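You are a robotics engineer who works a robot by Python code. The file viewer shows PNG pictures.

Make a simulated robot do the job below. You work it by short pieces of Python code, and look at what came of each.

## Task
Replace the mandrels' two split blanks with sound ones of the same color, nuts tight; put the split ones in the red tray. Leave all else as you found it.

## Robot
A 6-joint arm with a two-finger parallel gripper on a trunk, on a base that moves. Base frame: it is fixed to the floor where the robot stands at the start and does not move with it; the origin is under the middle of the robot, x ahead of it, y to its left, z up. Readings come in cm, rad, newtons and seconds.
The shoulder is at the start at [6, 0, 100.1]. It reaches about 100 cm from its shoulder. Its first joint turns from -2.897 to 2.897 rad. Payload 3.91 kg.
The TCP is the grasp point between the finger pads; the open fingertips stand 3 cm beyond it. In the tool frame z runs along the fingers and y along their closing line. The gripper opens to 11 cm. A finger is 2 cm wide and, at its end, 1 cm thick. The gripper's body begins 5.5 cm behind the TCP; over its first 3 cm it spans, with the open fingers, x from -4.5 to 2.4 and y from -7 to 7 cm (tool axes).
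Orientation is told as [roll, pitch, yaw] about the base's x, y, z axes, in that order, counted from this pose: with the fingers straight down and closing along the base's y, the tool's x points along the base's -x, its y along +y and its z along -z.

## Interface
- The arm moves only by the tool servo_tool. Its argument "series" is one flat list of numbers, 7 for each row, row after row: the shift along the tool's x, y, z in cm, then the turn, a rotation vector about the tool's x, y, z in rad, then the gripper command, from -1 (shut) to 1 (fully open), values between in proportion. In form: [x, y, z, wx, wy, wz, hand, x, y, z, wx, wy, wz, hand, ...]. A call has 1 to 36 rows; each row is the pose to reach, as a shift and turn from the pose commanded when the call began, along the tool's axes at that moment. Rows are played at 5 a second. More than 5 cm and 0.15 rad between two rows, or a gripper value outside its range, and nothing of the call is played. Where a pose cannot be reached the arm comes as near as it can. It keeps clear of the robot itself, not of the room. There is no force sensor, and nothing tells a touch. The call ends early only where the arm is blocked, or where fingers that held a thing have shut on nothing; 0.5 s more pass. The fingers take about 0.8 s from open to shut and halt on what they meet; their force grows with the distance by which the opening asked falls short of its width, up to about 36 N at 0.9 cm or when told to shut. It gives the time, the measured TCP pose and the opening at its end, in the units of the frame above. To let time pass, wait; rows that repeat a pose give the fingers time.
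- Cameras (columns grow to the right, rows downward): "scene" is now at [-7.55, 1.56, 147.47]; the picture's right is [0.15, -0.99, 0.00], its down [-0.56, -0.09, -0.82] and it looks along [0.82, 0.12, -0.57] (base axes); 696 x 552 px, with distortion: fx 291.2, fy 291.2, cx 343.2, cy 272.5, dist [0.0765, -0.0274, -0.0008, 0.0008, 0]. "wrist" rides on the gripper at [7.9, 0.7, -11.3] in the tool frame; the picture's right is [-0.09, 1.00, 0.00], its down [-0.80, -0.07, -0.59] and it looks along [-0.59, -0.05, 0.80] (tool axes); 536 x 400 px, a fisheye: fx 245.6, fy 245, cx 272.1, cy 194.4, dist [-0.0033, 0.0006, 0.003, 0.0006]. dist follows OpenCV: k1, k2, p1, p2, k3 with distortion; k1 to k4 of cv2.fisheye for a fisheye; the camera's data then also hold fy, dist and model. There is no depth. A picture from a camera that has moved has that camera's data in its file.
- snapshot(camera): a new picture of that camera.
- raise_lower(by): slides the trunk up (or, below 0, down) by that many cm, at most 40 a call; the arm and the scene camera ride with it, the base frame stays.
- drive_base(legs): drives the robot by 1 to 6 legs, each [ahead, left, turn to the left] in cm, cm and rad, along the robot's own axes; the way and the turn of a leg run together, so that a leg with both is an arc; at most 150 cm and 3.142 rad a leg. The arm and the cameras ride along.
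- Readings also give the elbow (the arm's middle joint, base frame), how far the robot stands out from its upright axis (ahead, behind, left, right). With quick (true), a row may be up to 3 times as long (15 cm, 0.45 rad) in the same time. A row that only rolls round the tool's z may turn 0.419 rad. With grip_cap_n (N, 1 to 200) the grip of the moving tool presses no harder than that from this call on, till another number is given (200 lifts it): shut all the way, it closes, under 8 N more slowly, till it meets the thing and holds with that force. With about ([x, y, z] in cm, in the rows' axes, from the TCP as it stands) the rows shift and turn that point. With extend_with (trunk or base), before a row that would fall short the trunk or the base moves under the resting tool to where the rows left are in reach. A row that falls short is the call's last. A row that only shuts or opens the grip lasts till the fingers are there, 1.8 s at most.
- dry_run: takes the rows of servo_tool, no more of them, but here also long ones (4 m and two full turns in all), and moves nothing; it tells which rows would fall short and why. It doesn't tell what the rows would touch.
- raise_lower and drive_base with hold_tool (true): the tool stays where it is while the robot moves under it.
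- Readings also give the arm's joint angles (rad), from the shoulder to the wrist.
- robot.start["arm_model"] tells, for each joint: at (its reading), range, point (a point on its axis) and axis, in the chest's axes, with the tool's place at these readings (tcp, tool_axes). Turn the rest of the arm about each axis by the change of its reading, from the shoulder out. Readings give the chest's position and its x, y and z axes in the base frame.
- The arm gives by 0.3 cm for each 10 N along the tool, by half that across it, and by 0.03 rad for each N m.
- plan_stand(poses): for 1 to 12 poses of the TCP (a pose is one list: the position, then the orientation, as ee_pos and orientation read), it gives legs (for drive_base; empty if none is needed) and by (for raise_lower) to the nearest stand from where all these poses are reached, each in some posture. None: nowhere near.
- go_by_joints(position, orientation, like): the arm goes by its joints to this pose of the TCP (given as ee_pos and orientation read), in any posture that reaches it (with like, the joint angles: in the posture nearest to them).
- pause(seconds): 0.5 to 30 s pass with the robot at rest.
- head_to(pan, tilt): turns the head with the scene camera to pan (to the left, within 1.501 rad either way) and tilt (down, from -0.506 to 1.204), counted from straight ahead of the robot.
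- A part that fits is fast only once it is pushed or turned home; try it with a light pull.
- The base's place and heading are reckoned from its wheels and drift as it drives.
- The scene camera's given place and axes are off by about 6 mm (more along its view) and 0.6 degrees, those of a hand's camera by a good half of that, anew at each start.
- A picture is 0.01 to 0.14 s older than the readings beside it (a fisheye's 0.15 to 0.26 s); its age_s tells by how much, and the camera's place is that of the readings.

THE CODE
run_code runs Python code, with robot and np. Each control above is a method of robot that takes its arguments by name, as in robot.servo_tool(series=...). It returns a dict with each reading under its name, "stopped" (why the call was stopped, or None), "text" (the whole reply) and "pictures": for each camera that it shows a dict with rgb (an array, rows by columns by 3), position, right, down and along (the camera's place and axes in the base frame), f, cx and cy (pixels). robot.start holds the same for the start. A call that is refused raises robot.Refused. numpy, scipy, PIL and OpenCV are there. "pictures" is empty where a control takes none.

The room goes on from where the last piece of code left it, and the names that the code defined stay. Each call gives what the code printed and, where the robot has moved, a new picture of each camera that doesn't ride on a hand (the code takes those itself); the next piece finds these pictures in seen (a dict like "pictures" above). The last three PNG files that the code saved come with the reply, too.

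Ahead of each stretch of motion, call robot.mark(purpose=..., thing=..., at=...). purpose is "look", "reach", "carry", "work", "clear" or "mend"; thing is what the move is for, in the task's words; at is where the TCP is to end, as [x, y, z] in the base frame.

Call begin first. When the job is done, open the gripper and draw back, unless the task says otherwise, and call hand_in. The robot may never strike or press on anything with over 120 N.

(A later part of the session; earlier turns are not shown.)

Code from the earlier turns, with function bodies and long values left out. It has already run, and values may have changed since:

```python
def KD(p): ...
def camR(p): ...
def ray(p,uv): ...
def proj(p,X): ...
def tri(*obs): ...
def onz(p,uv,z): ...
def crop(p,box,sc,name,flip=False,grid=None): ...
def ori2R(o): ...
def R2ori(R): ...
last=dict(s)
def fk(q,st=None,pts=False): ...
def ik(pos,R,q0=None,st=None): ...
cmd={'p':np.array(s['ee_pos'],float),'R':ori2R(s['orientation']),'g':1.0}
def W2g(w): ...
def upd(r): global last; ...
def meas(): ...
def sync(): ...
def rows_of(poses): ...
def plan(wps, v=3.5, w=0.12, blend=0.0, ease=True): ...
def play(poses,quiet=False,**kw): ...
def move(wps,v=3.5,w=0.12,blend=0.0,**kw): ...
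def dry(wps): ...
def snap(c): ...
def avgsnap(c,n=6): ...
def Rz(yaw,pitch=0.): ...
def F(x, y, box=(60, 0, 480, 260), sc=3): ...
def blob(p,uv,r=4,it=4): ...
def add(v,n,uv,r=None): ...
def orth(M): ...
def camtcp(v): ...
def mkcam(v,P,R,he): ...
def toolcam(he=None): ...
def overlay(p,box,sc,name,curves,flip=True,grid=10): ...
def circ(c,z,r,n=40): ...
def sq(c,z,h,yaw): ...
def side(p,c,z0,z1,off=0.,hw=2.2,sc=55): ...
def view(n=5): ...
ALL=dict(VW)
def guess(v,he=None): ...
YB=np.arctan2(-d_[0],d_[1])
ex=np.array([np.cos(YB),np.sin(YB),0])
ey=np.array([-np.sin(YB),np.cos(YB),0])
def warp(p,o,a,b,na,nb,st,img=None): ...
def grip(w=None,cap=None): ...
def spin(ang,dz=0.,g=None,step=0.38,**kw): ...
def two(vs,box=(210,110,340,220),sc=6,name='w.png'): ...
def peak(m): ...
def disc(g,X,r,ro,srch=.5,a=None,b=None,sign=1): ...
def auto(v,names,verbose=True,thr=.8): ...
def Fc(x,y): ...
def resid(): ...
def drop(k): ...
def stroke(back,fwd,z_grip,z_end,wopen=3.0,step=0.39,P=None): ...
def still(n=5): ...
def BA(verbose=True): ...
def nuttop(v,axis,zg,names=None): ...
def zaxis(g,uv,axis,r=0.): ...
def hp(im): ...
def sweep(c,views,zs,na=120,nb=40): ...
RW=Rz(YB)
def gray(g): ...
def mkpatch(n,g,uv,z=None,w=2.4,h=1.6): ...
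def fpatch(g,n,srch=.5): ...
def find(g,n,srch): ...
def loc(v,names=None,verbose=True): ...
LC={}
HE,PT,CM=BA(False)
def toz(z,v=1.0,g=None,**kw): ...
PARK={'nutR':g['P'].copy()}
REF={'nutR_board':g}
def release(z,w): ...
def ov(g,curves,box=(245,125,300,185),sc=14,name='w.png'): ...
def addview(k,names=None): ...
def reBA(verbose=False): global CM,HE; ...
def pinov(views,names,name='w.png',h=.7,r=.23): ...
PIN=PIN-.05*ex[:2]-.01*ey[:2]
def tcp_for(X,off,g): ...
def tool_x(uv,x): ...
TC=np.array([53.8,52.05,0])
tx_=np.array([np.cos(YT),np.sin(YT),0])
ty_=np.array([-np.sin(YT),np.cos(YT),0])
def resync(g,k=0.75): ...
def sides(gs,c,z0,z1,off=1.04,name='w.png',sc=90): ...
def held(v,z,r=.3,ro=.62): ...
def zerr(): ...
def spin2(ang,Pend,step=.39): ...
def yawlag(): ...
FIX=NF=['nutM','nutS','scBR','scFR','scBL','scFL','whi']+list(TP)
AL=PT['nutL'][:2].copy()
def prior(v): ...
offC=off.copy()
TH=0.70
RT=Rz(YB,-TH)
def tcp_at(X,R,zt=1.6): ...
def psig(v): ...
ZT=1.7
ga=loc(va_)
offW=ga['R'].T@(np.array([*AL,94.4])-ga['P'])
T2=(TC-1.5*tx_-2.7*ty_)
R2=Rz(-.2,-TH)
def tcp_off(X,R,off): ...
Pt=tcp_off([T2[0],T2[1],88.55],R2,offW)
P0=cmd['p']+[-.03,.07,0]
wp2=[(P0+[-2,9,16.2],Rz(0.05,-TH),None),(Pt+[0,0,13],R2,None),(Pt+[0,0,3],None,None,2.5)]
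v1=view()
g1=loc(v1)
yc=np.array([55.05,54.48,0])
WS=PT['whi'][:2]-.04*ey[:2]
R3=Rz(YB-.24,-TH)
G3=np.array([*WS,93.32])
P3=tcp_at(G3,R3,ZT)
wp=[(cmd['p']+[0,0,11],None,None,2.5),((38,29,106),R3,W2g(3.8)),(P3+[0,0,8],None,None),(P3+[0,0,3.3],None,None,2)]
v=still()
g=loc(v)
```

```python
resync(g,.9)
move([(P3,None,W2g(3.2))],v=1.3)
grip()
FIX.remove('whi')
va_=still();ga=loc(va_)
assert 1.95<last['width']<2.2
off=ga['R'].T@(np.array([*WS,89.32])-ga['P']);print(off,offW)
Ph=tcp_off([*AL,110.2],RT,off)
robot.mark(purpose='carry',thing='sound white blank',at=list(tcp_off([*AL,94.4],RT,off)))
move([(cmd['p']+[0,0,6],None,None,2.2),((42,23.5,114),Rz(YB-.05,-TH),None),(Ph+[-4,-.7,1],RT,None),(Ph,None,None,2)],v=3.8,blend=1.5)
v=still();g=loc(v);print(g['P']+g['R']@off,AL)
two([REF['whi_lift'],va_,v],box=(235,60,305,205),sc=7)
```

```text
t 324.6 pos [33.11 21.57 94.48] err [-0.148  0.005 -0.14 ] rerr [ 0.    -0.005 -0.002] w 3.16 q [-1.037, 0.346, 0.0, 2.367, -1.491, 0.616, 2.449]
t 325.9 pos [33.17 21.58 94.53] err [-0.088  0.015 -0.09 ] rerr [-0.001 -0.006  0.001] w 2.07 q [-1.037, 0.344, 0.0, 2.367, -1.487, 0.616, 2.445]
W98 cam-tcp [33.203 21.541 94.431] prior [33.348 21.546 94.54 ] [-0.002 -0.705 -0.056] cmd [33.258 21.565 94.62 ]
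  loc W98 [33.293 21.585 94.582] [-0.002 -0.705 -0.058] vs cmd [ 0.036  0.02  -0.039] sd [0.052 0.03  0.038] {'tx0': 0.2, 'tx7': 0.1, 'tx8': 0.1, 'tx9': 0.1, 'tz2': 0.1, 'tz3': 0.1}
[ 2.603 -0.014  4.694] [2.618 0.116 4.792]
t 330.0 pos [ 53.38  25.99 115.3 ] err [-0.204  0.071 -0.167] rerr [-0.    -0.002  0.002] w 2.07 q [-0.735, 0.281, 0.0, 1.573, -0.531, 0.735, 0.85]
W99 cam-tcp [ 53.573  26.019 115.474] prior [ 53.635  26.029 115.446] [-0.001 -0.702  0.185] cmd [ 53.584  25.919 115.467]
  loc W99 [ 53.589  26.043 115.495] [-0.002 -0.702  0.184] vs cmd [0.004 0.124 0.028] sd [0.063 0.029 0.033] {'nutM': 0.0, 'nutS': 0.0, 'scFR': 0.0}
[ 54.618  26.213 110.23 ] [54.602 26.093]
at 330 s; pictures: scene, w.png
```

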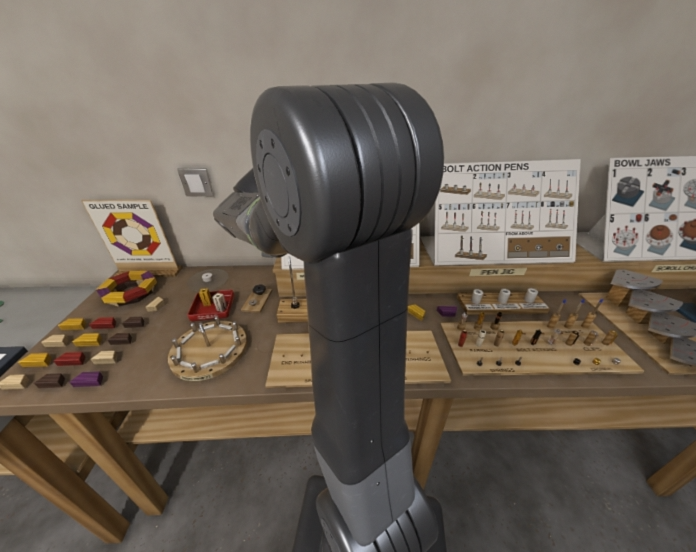

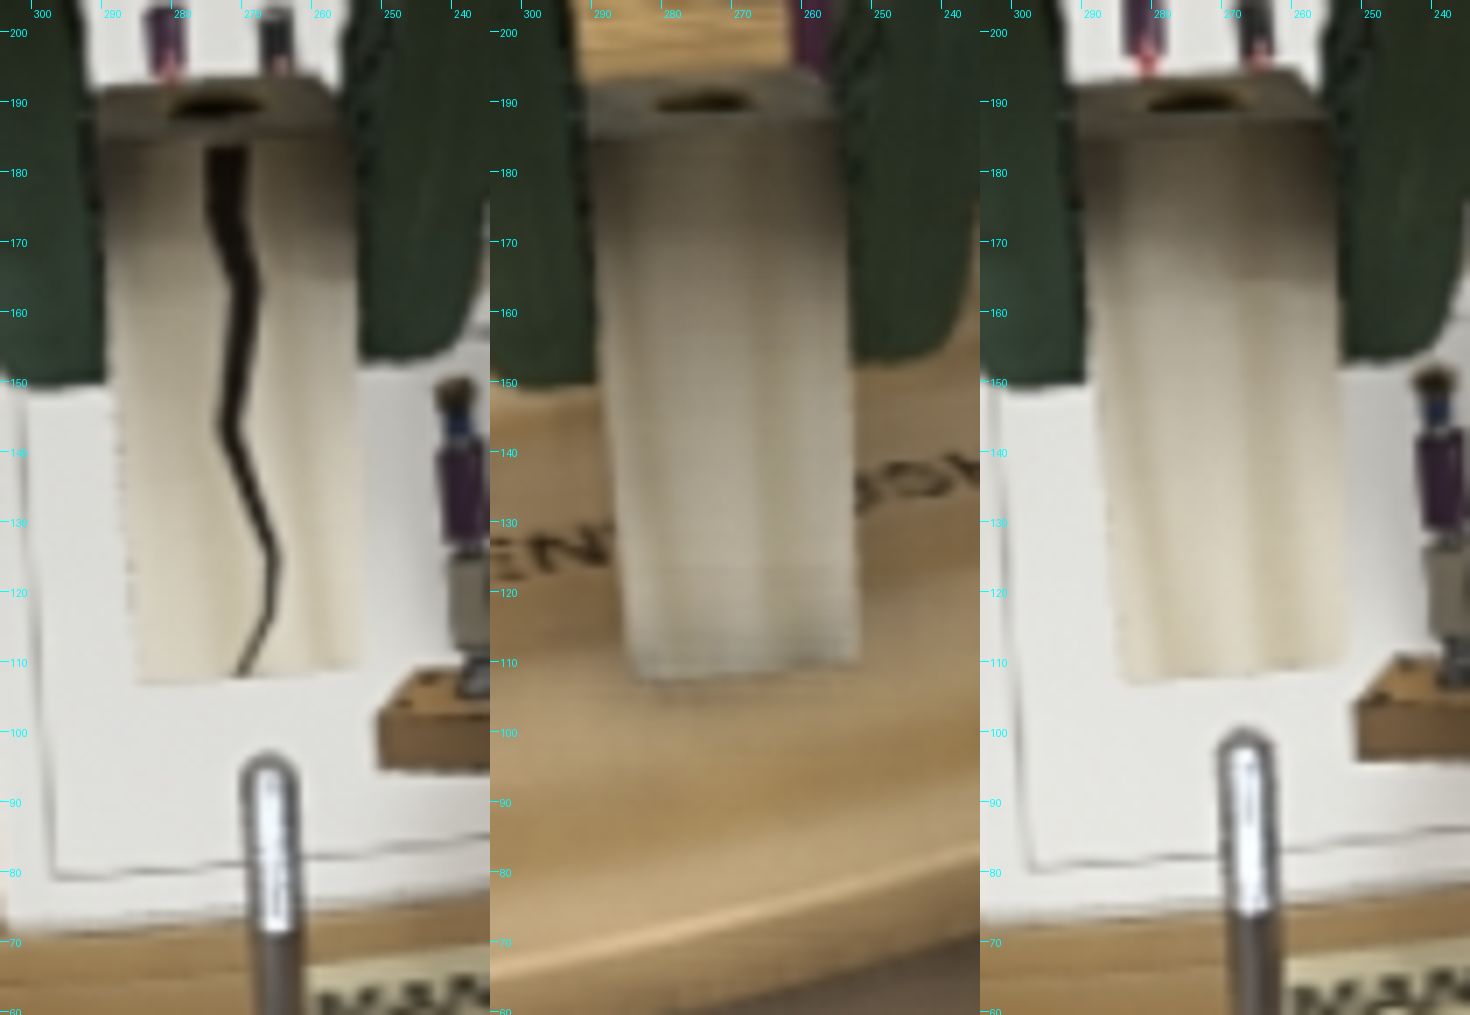

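```python
off[1]=0.02
resync(g,.9)
def Tz(z,g): return tcp_for([*AL,z],off,g)
move([(Tz(109.2,g),None,None,.7),(Tz(107.9,g),None,None,.5)],blend=.8)
v1=view(3);g1=loc(v1);print(g1['P']+g1['R']@off)
if g1['P'][2]-cmd['p'][2]<.27:
    move([(Tz(96.0,g),None,None,1.4)],blend=1.2)
v=still();g=loc(v);print(g['P']+g['R']@off,AL)
two([REF['whi_rod'],v1,v],box=(235,50,305,205),sc=7)
```

```text
t 331.7 pos [ 53.38  25.8  112.86] err [-0.2   -0.09  -0.305] rerr [-0.    -0.002 -0.   ] w 2.07 q [-0.73, 0.297, 0.0, 1.632, -0.574, 0.668, 0.904]
W100 cam-tcp [ 53.354  25.752 113.02 ] prior [ 53.526  25.805 112.999] [-0.001 -0.702  0.184] cmd [ 53.58   25.89  113.165]
  loc W100 [ 53.519  25.858 113.233] [-0.003 -0.7    0.184] vs cmd [-0.06  -0.032  0.068] sd [0.048 0.028 0.019] {'nutM': 0.1, 'nutS': 0.1, 'scFR': 0.2, 'scBL': 0.1}
[ 54.535  26.056 107.966]
t 334.1 pos [ 53.27  25.79 101.02] err [-0.31  -0.1   -0.245] rerr [-0.002 -0.002  0.001] w 2.07 q [-0.675, 0.459, 0.0, 1.868, -1.073, 0.356, 1.433]
W101 cam-tcp [ 53.431  25.875 101.133] prior [ 53.505  25.862 101.161] [-0.001 -0.703  0.185] cmd [ 53.58   25.89  101.265]
  loc W101 [ 53.457  25.823 101.071] [-0.001 -0.703  0.185] vs cmd [-0.123 -0.067 -0.194] sd [0.034 0.03  0.03 ] {'scFR': 0.0, 'scBL': 0.1, 'scFL': 0.1}
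[54.483 26.029 95.806] [54.602 26.093]
at 335 s; pictures: scene, w.png
```

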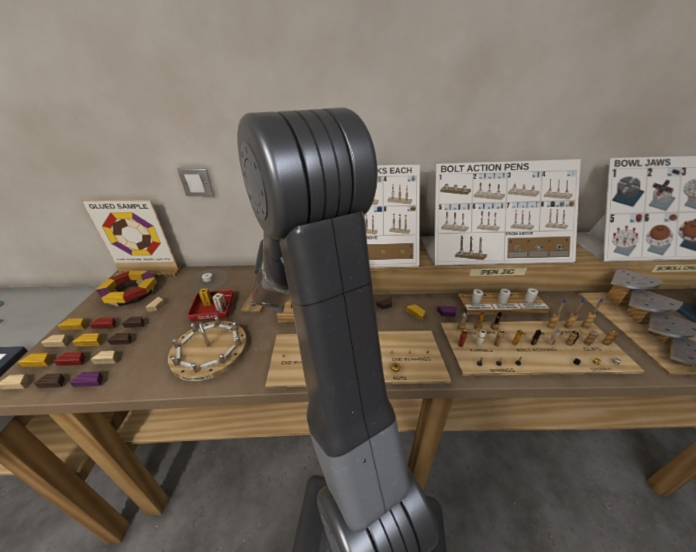

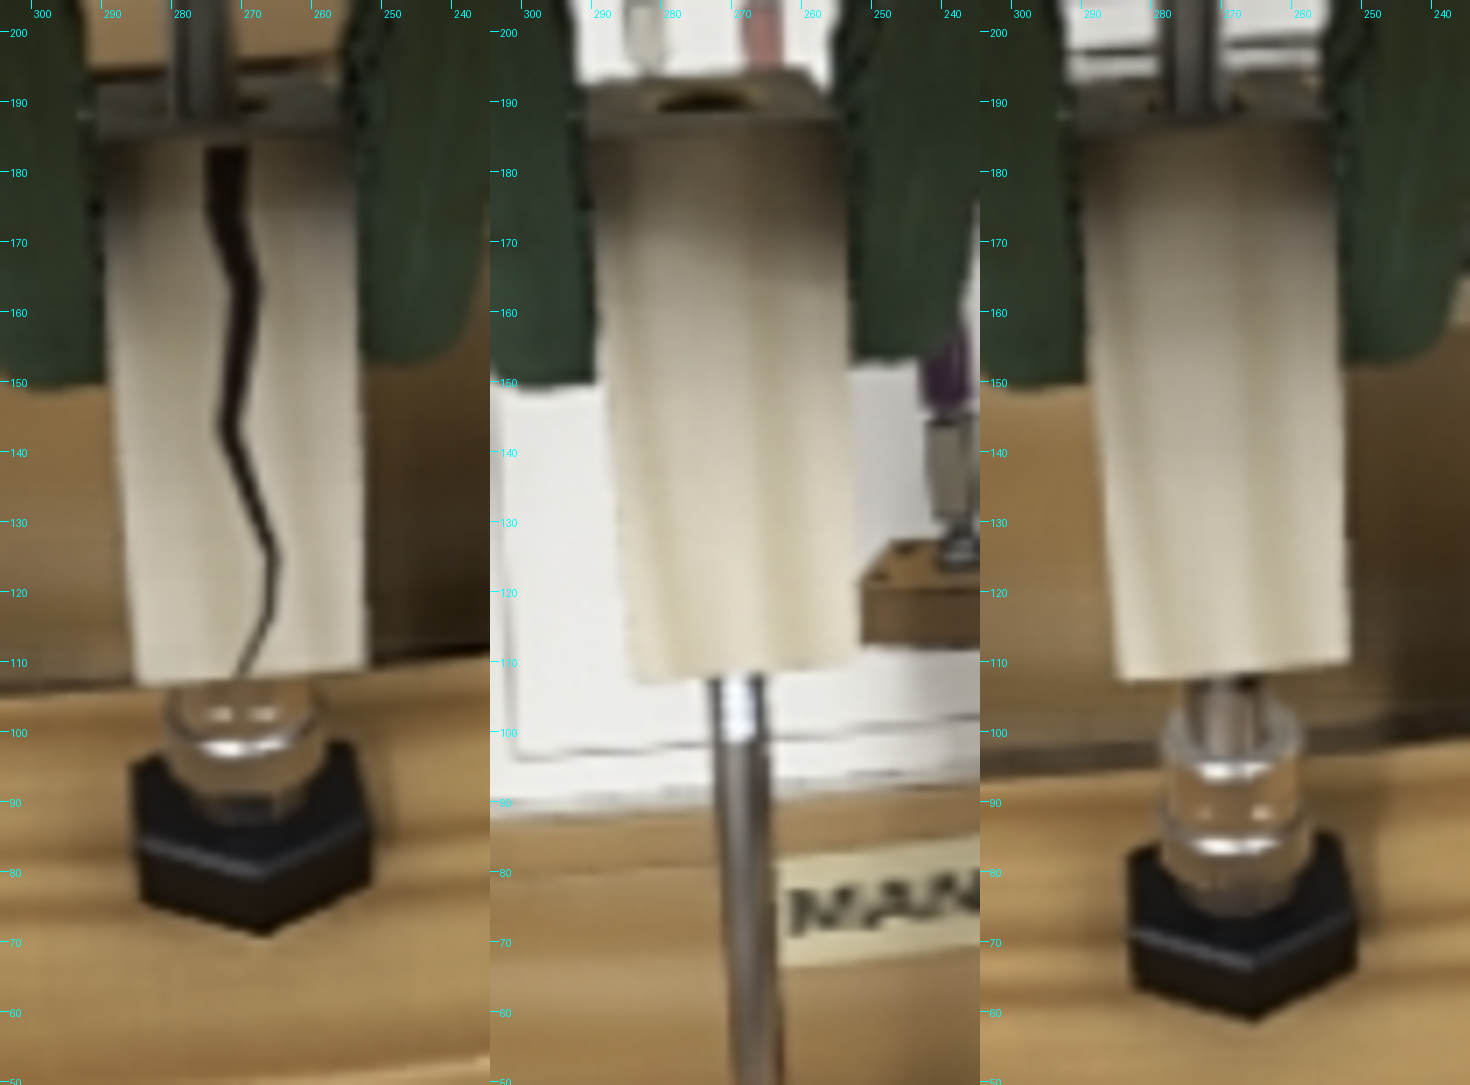

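```python
cmd['p']=g['P'].copy()
P=cmd['p']+.09*ex+.02*ey
move([(P+[0,0,-.4],None,None,.4),(P+[0,0,-1.62],None,None,.45)],blend=.6)
v=still();g=loc(v);print(g['P']+g['R']@off,AL)
two([REF['whi_rod'],v],box=(235,50,305,205),sc=7)
```

```text
t 335.8 pos [53.4  25.93 99.66] err [-0.142  0.071  0.209] rerr [-0.001 -0.005  0.001] w 2.07 q [-0.656, 0.487, 0.0, 1.888, -1.206, 0.325, 1.559]
W102 cam-tcp [53.55  25.838 99.68 ] prior [53.635 25.913 99.73 ] [-0.003 -0.706  0.185] cmd [53.542 25.859 99.451]
  loc W102 [53.551 25.878 99.628] [-0.004 -0.705  0.185] vs cmd [0.009 0.019 0.177] sd [0.033 0.028 0.028] {'scFR': 0.0, 'scBL': 0.1, 'scFL': 0.1}
[54.591 26.076 94.366] [54.602 26.093]
at 336 s; pictures: scene, w.png
```

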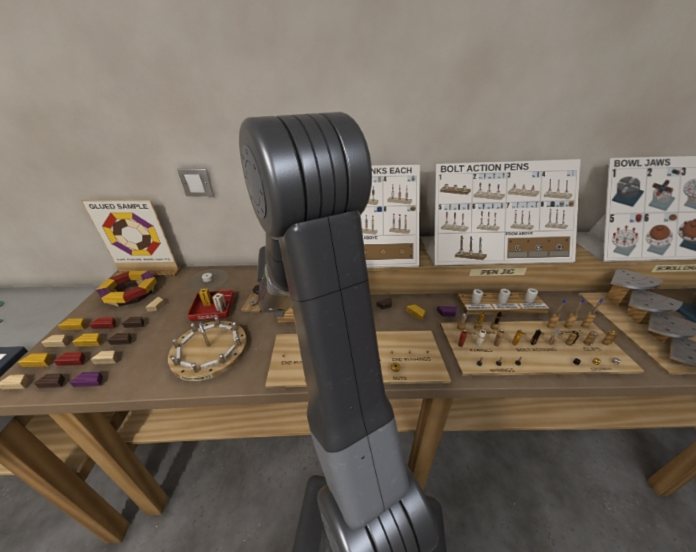

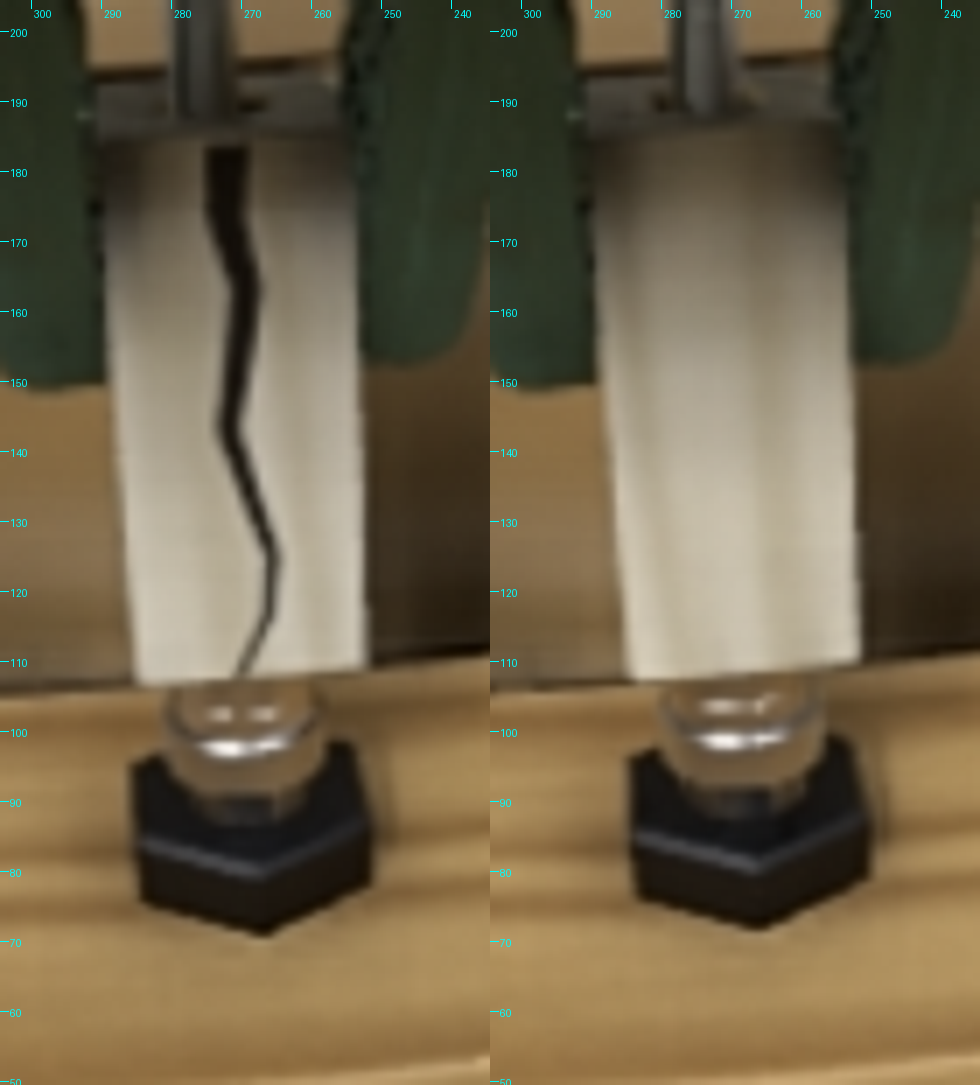

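```python
robot.mark(purpose='clear',thing='sound white blank',at=list(g['P']))
release(g['P'][2]-.03,3.4)
B=PARK['cb'];CBX=(REF['cb_board']['P']+REF['cb_board']['R']@offC)[:2]
wp=[(cmd['p']-RT[:,2]*7,None,None,2.2),((45.5,22,107),Rz(YB,-.55),None),((*CBX,102),Rz(YB,-.05),W2g(2.3)),((*CBX,99),RW,None),((*CBX,95.0),None,None,2)]
dry(wp)
robot.mark(purpose='reach',thing='center bushing of the left mandrel',at=[*CBX,93.5])
move(wp,v=4,w=.13,blend=1.4)
v=still();g=loc(v);g0=g
u,sc=disc(g,np.array([*CBX,91.35]),.3,.45);X=onz(g,u,91.35);print('bushing',X,sc,CBX,PIN[4])
ov(g,[(circ(X,91.4,.39),'red'),(circ(X,90.73,.7),'yellow')],box=(250,135,296,180),sc=16)
```

```text
t 336.9 pos [53.33 25.84 99.51] err [-0.212 -0.019 -0.088] rerr [-0.002 -0.005  0.   ] w 3.46 q [-0.654, 0.485, 0.0, 1.892, -1.211, 0.323, 1.564]
every row is in reach
t 339.9 pos [41.03  6.17 94.94] err [-0.214 -0.145 -0.06 ] rerr [ 0.003 -0.004 -0.004] w 2.25 q [-0.356, 0.353, 0.0, 1.904, 0.002, 0.881, 0.176]
W103 cam-tcp [41.228  6.139 94.898] prior [41.135  6.16  94.934] [ 0.002 -0.003  0.179] cmd [41.244  6.315 95.   ]
  loc W103 [41.076  6.193 94.932] [ 0.002 -0.003  0.18 ] vs cmd [-0.167 -0.121 -0.068] sd [0.012 0.013 0.014] {'tx0': 0.1, 'tx1': 0.0, 'tx3': 0.0, 'tx4': 0.1, 'tx5': 0.0, 'tx6': 0.0, 'tx7': 0.1, 'tx8': 0.1, 'tx9': 0.0, 'ty0': 0.1, 'ty1': 0.0, 'ty2': 0.0, 'tz1': 0.0, 'tz2': 0.0, 'tz3': 0.1}
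bushing [41.366  6.334 91.35 ] 0.949356 [41.244  6.315] [41.209  6.345]
at 340 s; pictures: scene, w.png
```

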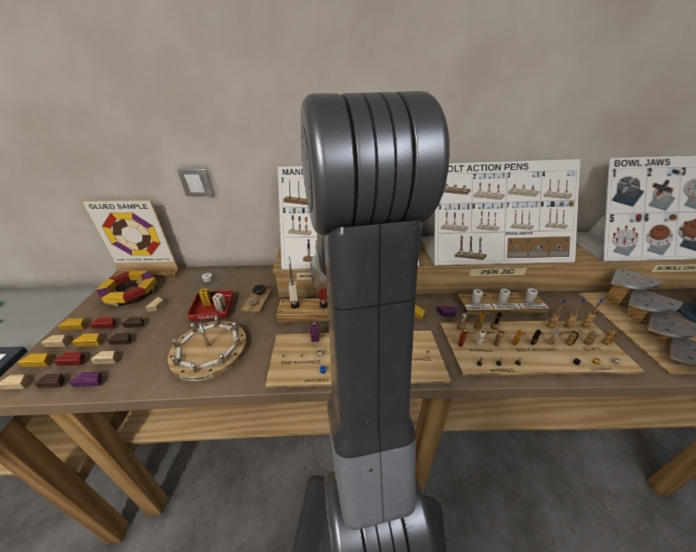

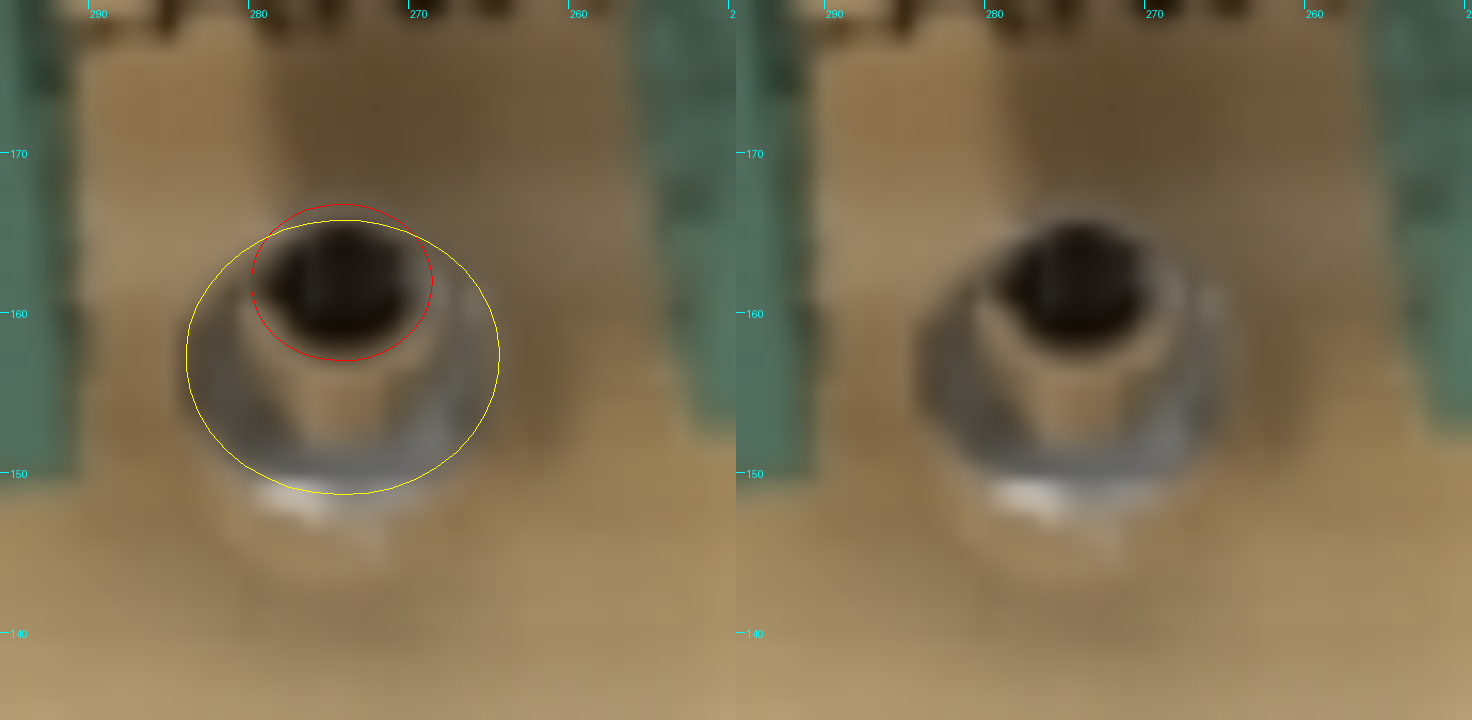

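```python
resync(g,.9)
move([((B[0]+.02,B[1]+.02,93.65),None,W2g(1.9))],v=.8)
grip(cap=14)
va_=still();ga=loc(va_)
assert .68<last['width']<.85
off=ga['R'].T@(np.array([*CBX,89.27])-ga['P']);print(off)
robot.mark(purpose='carry',thing='center bushing of the left mandrel',at=[*AL,103.25])
move([((*cmd['p'][:2],95.5),None,None,1.0),((*cmd['p'][:2],102),None,None),((48,19,114.5),None,None),((*AL,115.8),None,None,3),((*AL,114.3),None,None,1.3)],v=4,blend=1.3)
v=still();g=loc(v)
two([ALL['W86'],va_,v],box=(248,115,298,190),sc=10)
print(g['P']+g['R']@off,AL)
```

```text
t 341.4 pos [41.16  6.33 93.63] err [-0.053  0.004 -0.02 ] rerr [ 0.003 -0.004 -0.004] w 1.96 q [-0.36, 0.384, 0.0, 1.913, 0.002, 0.841, 0.18]
t 342.7 pos [41.14  6.34 93.66] err [-0.073  0.014  0.01 ] rerr [ 0.    -0.002 -0.004] w 0.74 q [-0.36, 0.384, 0.0, 1.913, 0.002, 0.845, 0.18]
W104 cam-tcp [41.364  6.3   93.631] prior [41.258  6.315 93.646] [ 0.002 -0.002  0.179] cmd [41.213  6.326 93.65 ]
  loc W104 [41.251  6.371 93.643] [ 0.001 -0.002  0.18 ] vs cmd [ 0.039  0.045 -0.007] sd [0.01  0.011 0.014] {'tx0': 0.1, 'tx1': 0.1, 'tx3': 0.0, 'tx4': 0.1, 'tx5': 0.0, 'tx6': 0.1, 'tx7': 0.1, 'tx9': 0.0, 'ty0': 0.1, 'ty1': 0.1, 'ty2': 0.0, 'tz1': 0.1, 'tz2': 0.0, 'tz3': 0.1}
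[ 0.025 -0.06   4.373]
t 346.4 pos [ 54.68  26.24 114.39] err [0.078 0.147 0.09 ] rerr [ 0.    -0.002 -0.004] w 0.74 q [-0.611, 0.562, 0.0, 0.986, 0.0, 1.593, 0.431]
W105 cam-tcp [ 54.883  26.137 114.344] prior [ 54.782  26.179 114.367] [ 0.001 -0.001  0.18 ] cmd [ 54.602  26.093 114.3  ]
  loc W105 [ 54.784  26.258 114.394] [-0.001 -0.     0.179] vs cmd [0.181 0.165 0.094] sd [0.025 0.023 0.026] {'nutM': 0.2, 'nutS': 0.2, 'scFR': 0.2, 'scBL': 0.1, 'scFL': 0.2, 'ty0': 0.2, 'ty1': 0.3, 'ty2': 0.2}
[ 54.771  26.192 110.021] [54.602 26.093]
at 347 s; pictures: scene, w.png
```

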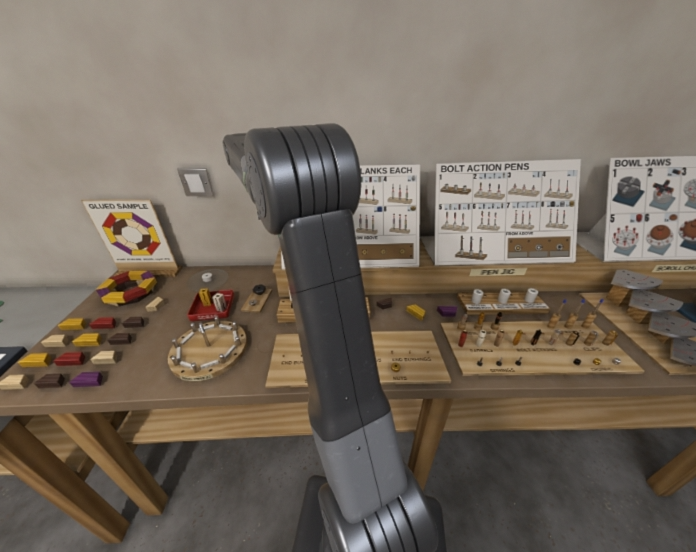

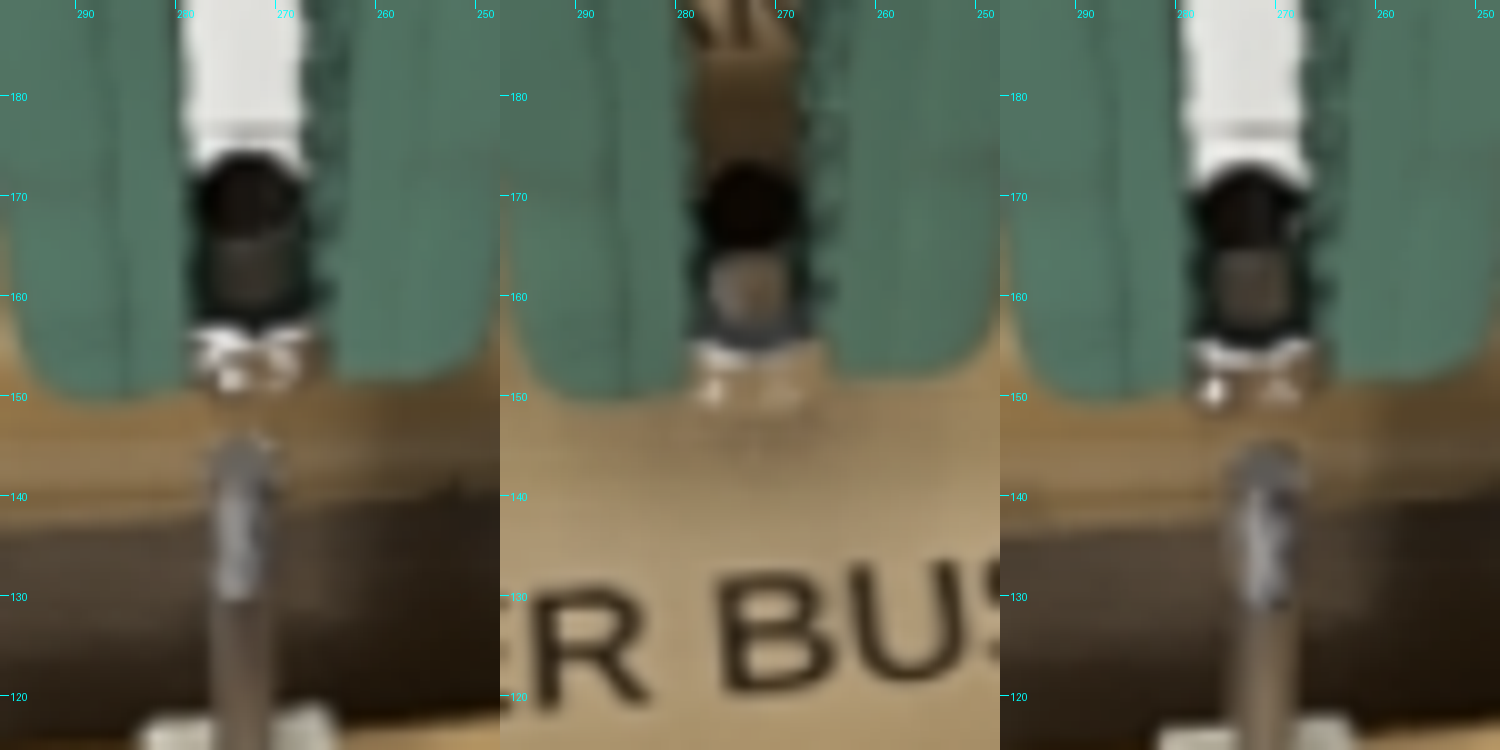

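```python
print('rod seen',zaxis(g,(271.0,142.6),AL),zaxis(LC['W86'],(273.5,143),AL),AL)
AL2=AL-.02*ey[:2]
off=np.array([.02,0,4.37])
resync(g,.9);T=tcp_for([*AL2,0],off,g)[:2]
move([((*T,113.4),None,None)],v=.55)
v=still();g=loc(v);e=(g['P']+g['R']@off)[:2]-AL2;print('miss',e)
assert np.linalg.norm(e)<.13
resync(g,1.0);T=tcp_for([*AL2,0],off,g)[:2]
play([(np.array([*T,z]),cmd['R'],-1.) for z in (113.2,112.95,112.7,112.45)])
v1=view();g1=loc(v1);print(zerr())
two([v,v1],box=(248,115,298,190),sc=10)
```

```text
rod seen [ 54.601  26.113 108.725] [ 54.601  26.112 108.617] [54.602 26.093]
t 347.9 pos [ 54.53  26.15 113.3 ] err [-0.094  0.071 -0.1  ] rerr [ 0.    -0.002 -0.004] w 0.74 q [-0.611, 0.557, 0.0, 1.021, 0.0, 1.562, 0.433]
W106 cam-tcp [ 54.58   26.133 113.225] prior [ 54.555  26.147 113.267] [ 0.001 -0.001  0.179] cmd [ 54.624  26.079 113.4  ]
  loc W106 [ 54.544  26.107 113.363] [-0.001  0.001  0.179] vs cmd [-0.08   0.028 -0.037] sd [0.024 0.022 0.025] {'nutM': 0.1, 'nutS': 0.1, 'scFR': 0.2, 'scBL': 0.0, 'scFL': 0.1, 'ty0': 0.2, 'ty2': 0.2}
miss [-0.083  0.027]
t 349.9 pos [ 54.6   26.04 112.47] err [-0.028 -0.04   0.02 ] rerr [ 0.003 -0.004 -0.004] w 0.74 q [-0.611, 0.56, 0.0, 1.038, 0.0, 1.539, 0.431]
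W107 cam-tcp [ 54.574  26.028 112.652] prior [ 54.588  26.034 112.561] [ 0.002 -0.003  0.179] cmd [ 54.628  26.08  112.45 ]
  loc W107 [ 54.616  26.101 112.537] [-0.    -0.002  0.179] vs cmd [-0.011  0.022  0.087] sd [0.029 0.025 0.027] {'nutM': 0.1, 'nutS': 0.1, 'scFR': 0.2, 'scBL': 0.1, 'scFL': 0.2, 'ty0': 0.1, 'ty1': 0.2}
0.11084367346879276
at 350 s; pictures: scene, w.png
```

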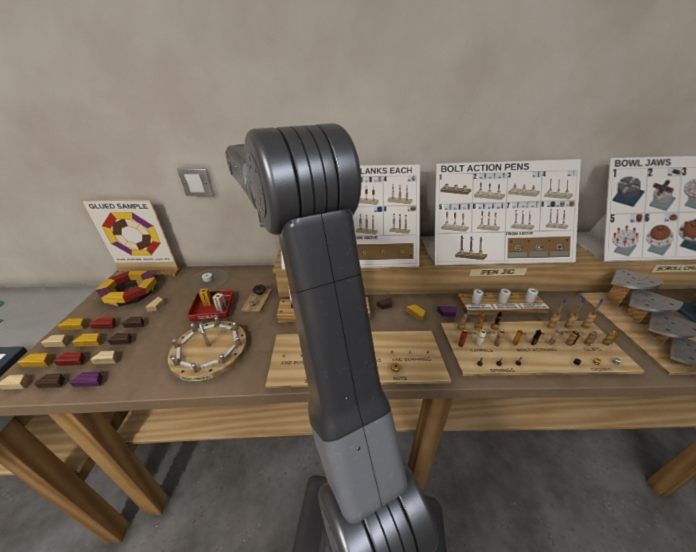

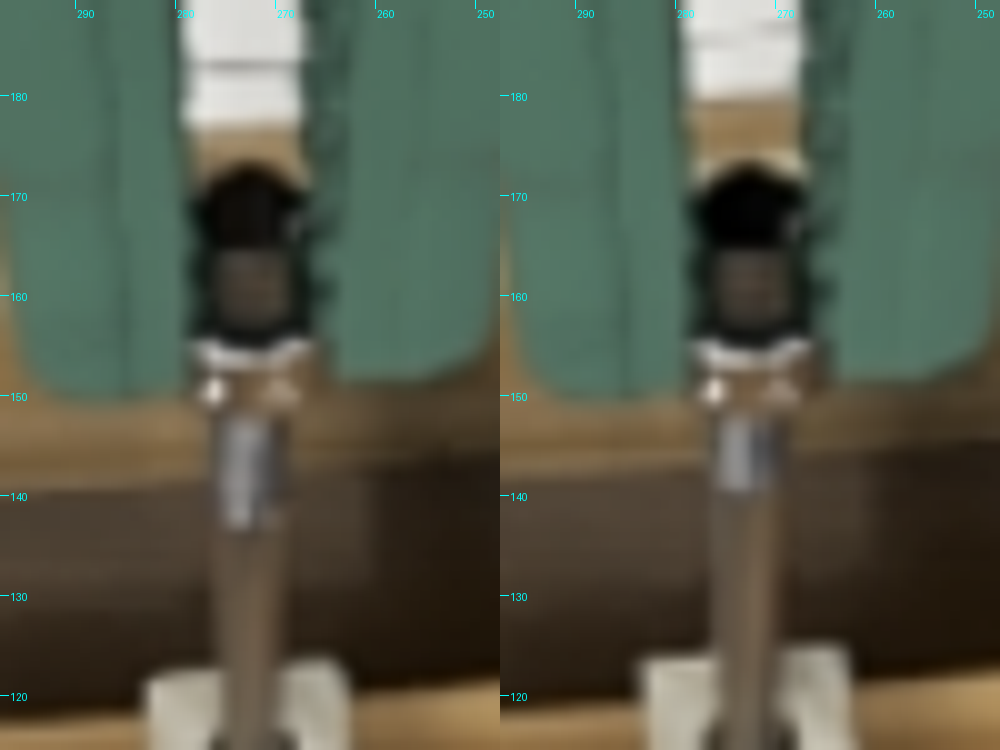

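```python
move([((*T,111.5),None,None,.5),((*T,104.6),None,None,1.1)],blend=1)
v1=view();g1=loc(v1);e=zerr();print(e)
if e<.27 and last['width']>.68:
    cmd['p'][2]+=e
    move([(cmd['p']*[1,1,0]+[0,0,103.1],None,None)],v=.45)
v=still();g=loc(v)
two([ALL['W85'],v1,v],box=(248,115,298,190),sc=10)
```

```text
t 352.3 pos [ 54.54  26.04 104.73] err [-0.088 -0.04   0.13 ] rerr [ 0.003 -0.004 -0.004] w 0.74 q [-0.611, 0.609, 0.0, 1.189, 0.0, 1.34, 0.431]
W108 cam-tcp [ 54.614  26.141 104.561] prior [ 54.578  26.091 104.646] [ 0.001 -0.003  0.179] cmd [ 54.628  26.08  104.6  ]
  loc W108 [ 54.623  26.06  104.627] [ 0.002 -0.003  0.18 ] vs cmd [-0.005 -0.02   0.027] sd [0.053 0.057 0.063] {'scFR': 0.0, 'scBL': 0.1, 'scFL': 0.1}
0.04558653523780265
t 353.5 pos [ 54.52  26.11 103.21] err [-0.108  0.03   0.11 ] rerr [ 0.004 -0.005 -0.002] w 0.74 q [-0.609, 0.62, 0.0, 1.211, 0.002, 1.304, 0.429]
W109 cam-tcp [ 54.654  26.07  103.189] prior [ 54.588  26.091 103.199] [ 0.003 -0.004  0.181] cmd [ 54.628  26.08  103.1  ]
  loc W109 [ 54.633  26.058 103.208] [ 0.003 -0.004  0.181] vs cmd [ 0.005 -0.021  0.108] sd [0.024 0.025 0.034] {'scFR': 0.0, 'scBL': 0.1, 'scFL': 0.1}
at 354 s; pictures: scene, w.png
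```

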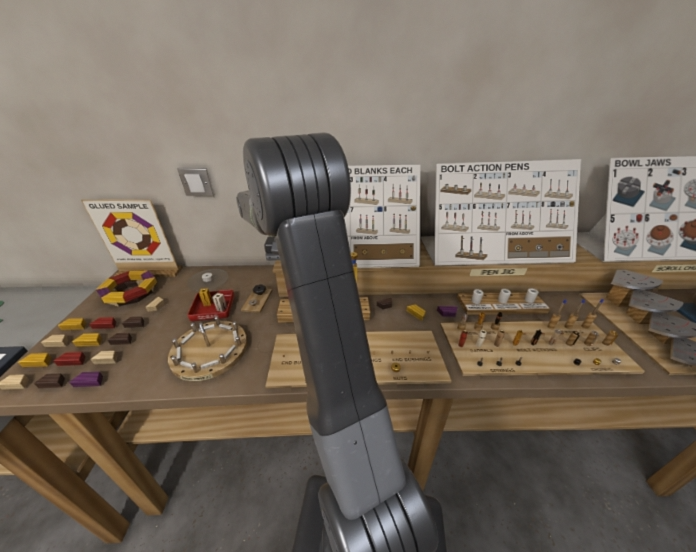

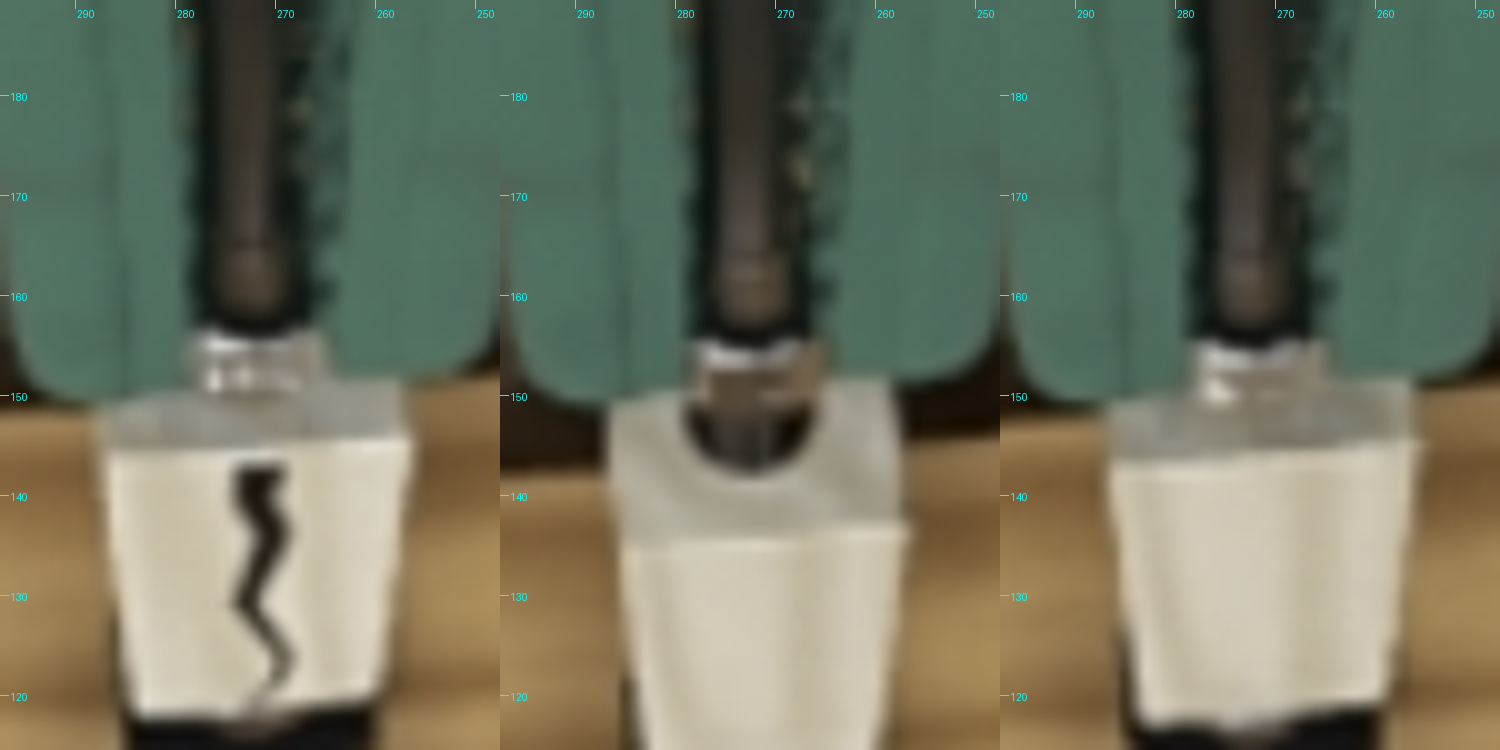

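```python
robot.mark(purpose='clear',thing='center bushing of the left mandrel',at=list(g['P']))
release(g['P'][2],2.4)
B=PARK['pur']
robot.mark(purpose='reach',thing='purple blank of the left mandrel',at=list(B))
move([((*cmd['p'][:2],114),None,None,2.3),((48.5,21,113),None,W2g(3.4)),((*B[:2],105),None,None),((*B[:2],98.3),None,None,2.5)],v=4,blend=1.3)
v=still();g=loc(v);g0=g
u,sc=disc(g,np.array([*B[:2],94.43]),.37,.8);X=onz(g,u,94.43);print('purple',X,sc,B)
assert np.linalg.norm(X[:2]-B[:2])<.3
resync(g)
move([((*X[:2],95.25),None,W2g(3.1))],v=1.5)
grip(cap=22)
va_=view();ga=loc(va_)
assert 1.95<last['width']<2.2
off=ga['R'].T@(np.array([*X[:2],89.3])-ga['P']);print(off)
robot.mark(purpose='carry',thing='purple blank of the left mandrel',at=[*AL,106.4])
move([((*cmd['p'][:2],101),None,None,2.5),((46,19,114),None,None),((50,22.3,117.5),None,None),((*AL,117.2),None,None,2.5),((*AL,116),None,None,1.2)],v=4,blend=1.5)
v=still();g=loc(v)
two([g0,ALL['W82'],v],box=(235,100,310,220),sc=7)
```

```text
t 355.5 pos [ 54.49  26.06 103.17] err [-0.138 -0.02  -0.038] rerr [ 0.004 -0.    -0.001] w 2.43 q [-0.609, 0.62, 0.0, 1.213, 0.002, 1.302, 0.429]
t 358.7 pos [44.5  17.56 98.39] err [-0.219 -0.206  0.09 ] rerr [ 0.003 -0.    -0.001] w 3.33 q [-0.583, 0.422, 0.0, 1.674, 0.002, 1.042, 0.401]
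W110 cam-tcp [44.642 17.68  98.403] prior [44.577 17.621 98.406] [ 0.003 -0.002  0.181] cmd [44.719 17.766 98.3  ]
  loc W110 [44.603 17.691 98.342] [ 0.001 -0.002  0.18 ] vs cmd [-0.116 -0.075  0.042] sd [0.018 0.018 0.022] {'scFR': 0.1, 'scFL': 0.2, 'tx0': 0.1, 'tx3': 0.1, 'tx4': 0.1, 'tx5': 0.1, 'tx6': 0.1, 'tx7': 0.1, 'ty0': 0.2, 'ty1': 0.0, 'ty2': 0.0, 'tz1': 0.2}
purple [44.61  17.775 94.43 ] 0.5525264 [44.719 17.766 95.21 ]
t 360.6 pos [44.57 17.76 95.1 ] err [-0.04  -0.015 -0.15 ] rerr [ 0.002  0.    -0.003] w 3.01 q [-0.583, 0.48, 0.0, 1.709, 0.002, 0.953, 0.403]
t 361.6 pos [44.58 17.75 95.13] err [-0.03  -0.025 -0.12 ] rerr [ 0.002  0.002 -0.003] w 2.03 q [-0.583, 0.48, 0.0, 1.707, 0.0, 0.956, 0.403]
W111 cam-tcp [44.832 17.715 95.15 ] prior [44.705 17.732 95.14 ] [0.001 0.002 0.18 ] cmd [44.61  17.775 95.25 ]
  loc W111 [44.658 17.767 95.102] [-0.     0.002  0.18 ] vs cmd [ 0.048 -0.008 -0.148] sd [0.028 0.018 0.063] {'tx1': 0.0, 'tx3': 0.0, 'tx4': 0.1, 'tx5': 0.1, 'tx6': 0.1, 'tx7': 0.0, 'ty0': 0.1, 'ty1': 0.0, 'ty2': 0.0, 'tz1': 0.1}
[0.033 0.019 5.802]
t 364.7 pos [ 54.56  26.08 115.85] err [-0.042 -0.013 -0.15 ] rerr [-0.     0.002 -0.003] w 2.03 q [-0.609, 0.552, 0.0, 0.958, 0.0, 1.634, 0.429]
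W112 cam-tcp [ 54.692  26.052 115.933] prior [ 54.621  26.061 115.901] [0.001 0.002 0.18 ] cmd [ 54.602  26.093 116.   ]
  loc W112 [ 54.583  26.012 115.95 ] [-0.001  0.003  0.179] vs cmd [-0.019 -0.081 -0.05 ] sd [0.027 0.024 0.03 ] {'nutM': 0.1, 'nutS': 0.1, 'scFR': 0.1, 'scBL': 0.2, 'scFL': 0.3, 'tx3': 0.2, 'ty0': 0.1, 'ty2': 0.2}
at 365 s; pictures: scene, w.png
```

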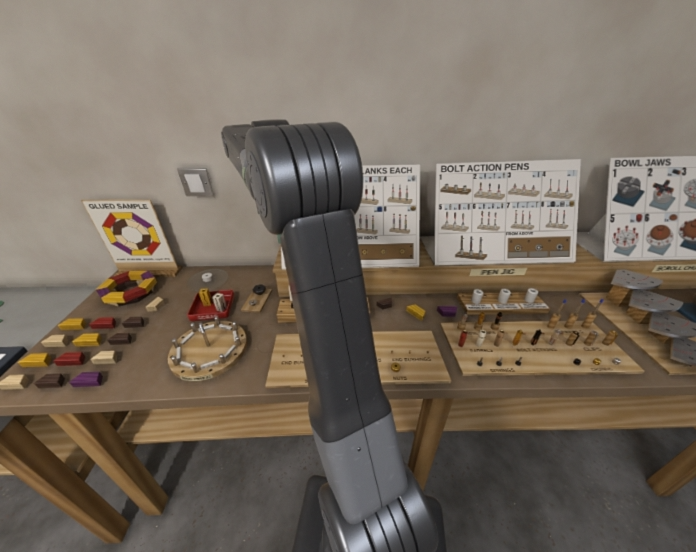

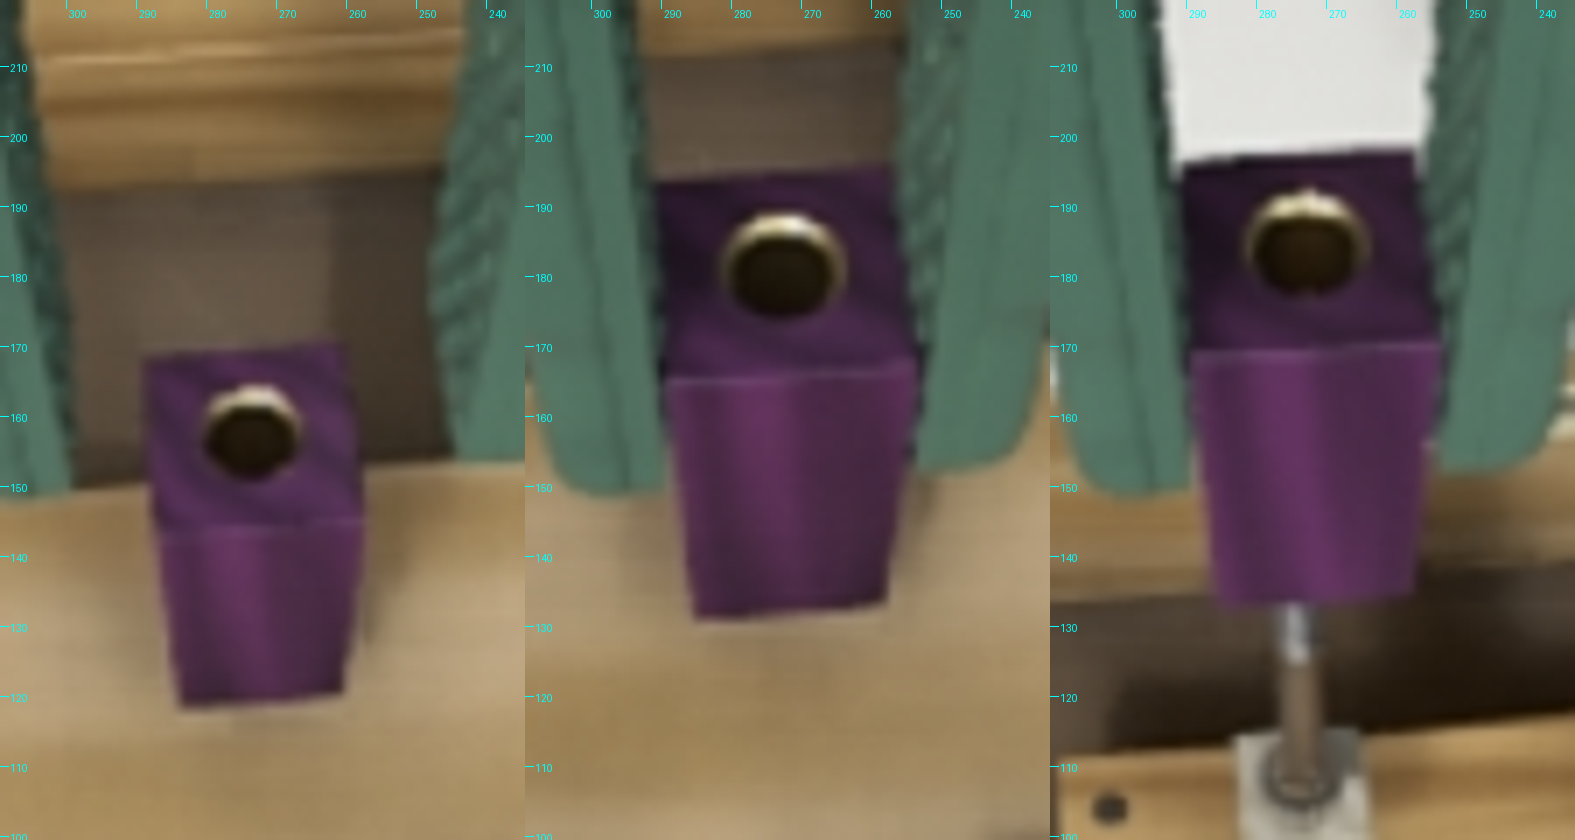

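```python
off=np.array([-.10,.02,5.82])
resync(g);T=tcp_for([*AL,0],off,g)[:2]
move([((*T,115.0),None,None,.8),((*T,113.4),None,None,.7),((*T,107.7),None,None,1.6)],blend=1)
v1=still();g=loc(v1);print('bottom',g['P']+g['R']@off,AL)
assert abs(g['P'][2]-107.7)<.3
resync(g,.9);T=tcp_for([*AL,0],off,g)[:2]
move([((*T,107.2),None,None,.5),((*T,105.98),None,None,.6)],blend=.6)
v=still();g=loc(v);print('bottom',g['P']+g['R']@off,AL)
sides([REF['pur_top'],REF['pur_rod'],g],AL,98,110)
```

```text
t 367.2 pos [ 54.53  26.11 107.71] err [0.007 0.045 0.01 ] rerr [-0.003  0.003 -0.001] w 2.03 q [-0.611, 0.59, 0.0, 1.131, 0.0, 1.422, 0.431]
W113 cam-tcp [ 54.636  26.007 107.646] prior [ 54.582  26.058 107.678] [-0.001  0.003  0.181] cmd [ 54.523  26.065 107.7  ]
  loc W113 [ 54.599  26.077 107.657] [-0.001  0.003  0.181] vs cmd [ 0.075  0.012 -0.043] sd [0.019 0.018 0.017] {'nutM': 0.1, 'nutS': 0.1, 'scFR': 0.1, 'scBL': 0.1, 'scFL': 0.2}
bottom [ 54.679  26.105 101.837] [54.602 26.093]
t 368.7 pos [ 54.45  26.05 106.27] err [-0.072 -0.015  0.29 ] rerr [-0.002  0.001 -0.001] w 2.03 q [-0.613, 0.599, 0.0, 1.159, 0.0, 1.386, 0.433]
W114 cam-tcp [ 54.671  26.149 106.281] prior [ 54.555  26.095 106.285] [-0.   -0.    0.18] cmd [ 54.522  26.065 105.98 ]
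  loc W114 [ 54.541  26.106 106.274] [-0.   -0.    0.18] vs cmd [0.018 0.041 0.294] sd [0.019 0.018 0.016] {'nutM': 0.1, 'nutS': 0.1, 'scFR': 0.1, 'scBL': 0.2, 'scFL': 0.2}
bottom [ 54.639  26.142 100.454] [54.602 26.093]
at 369 s; pictures: scene, w.png
```

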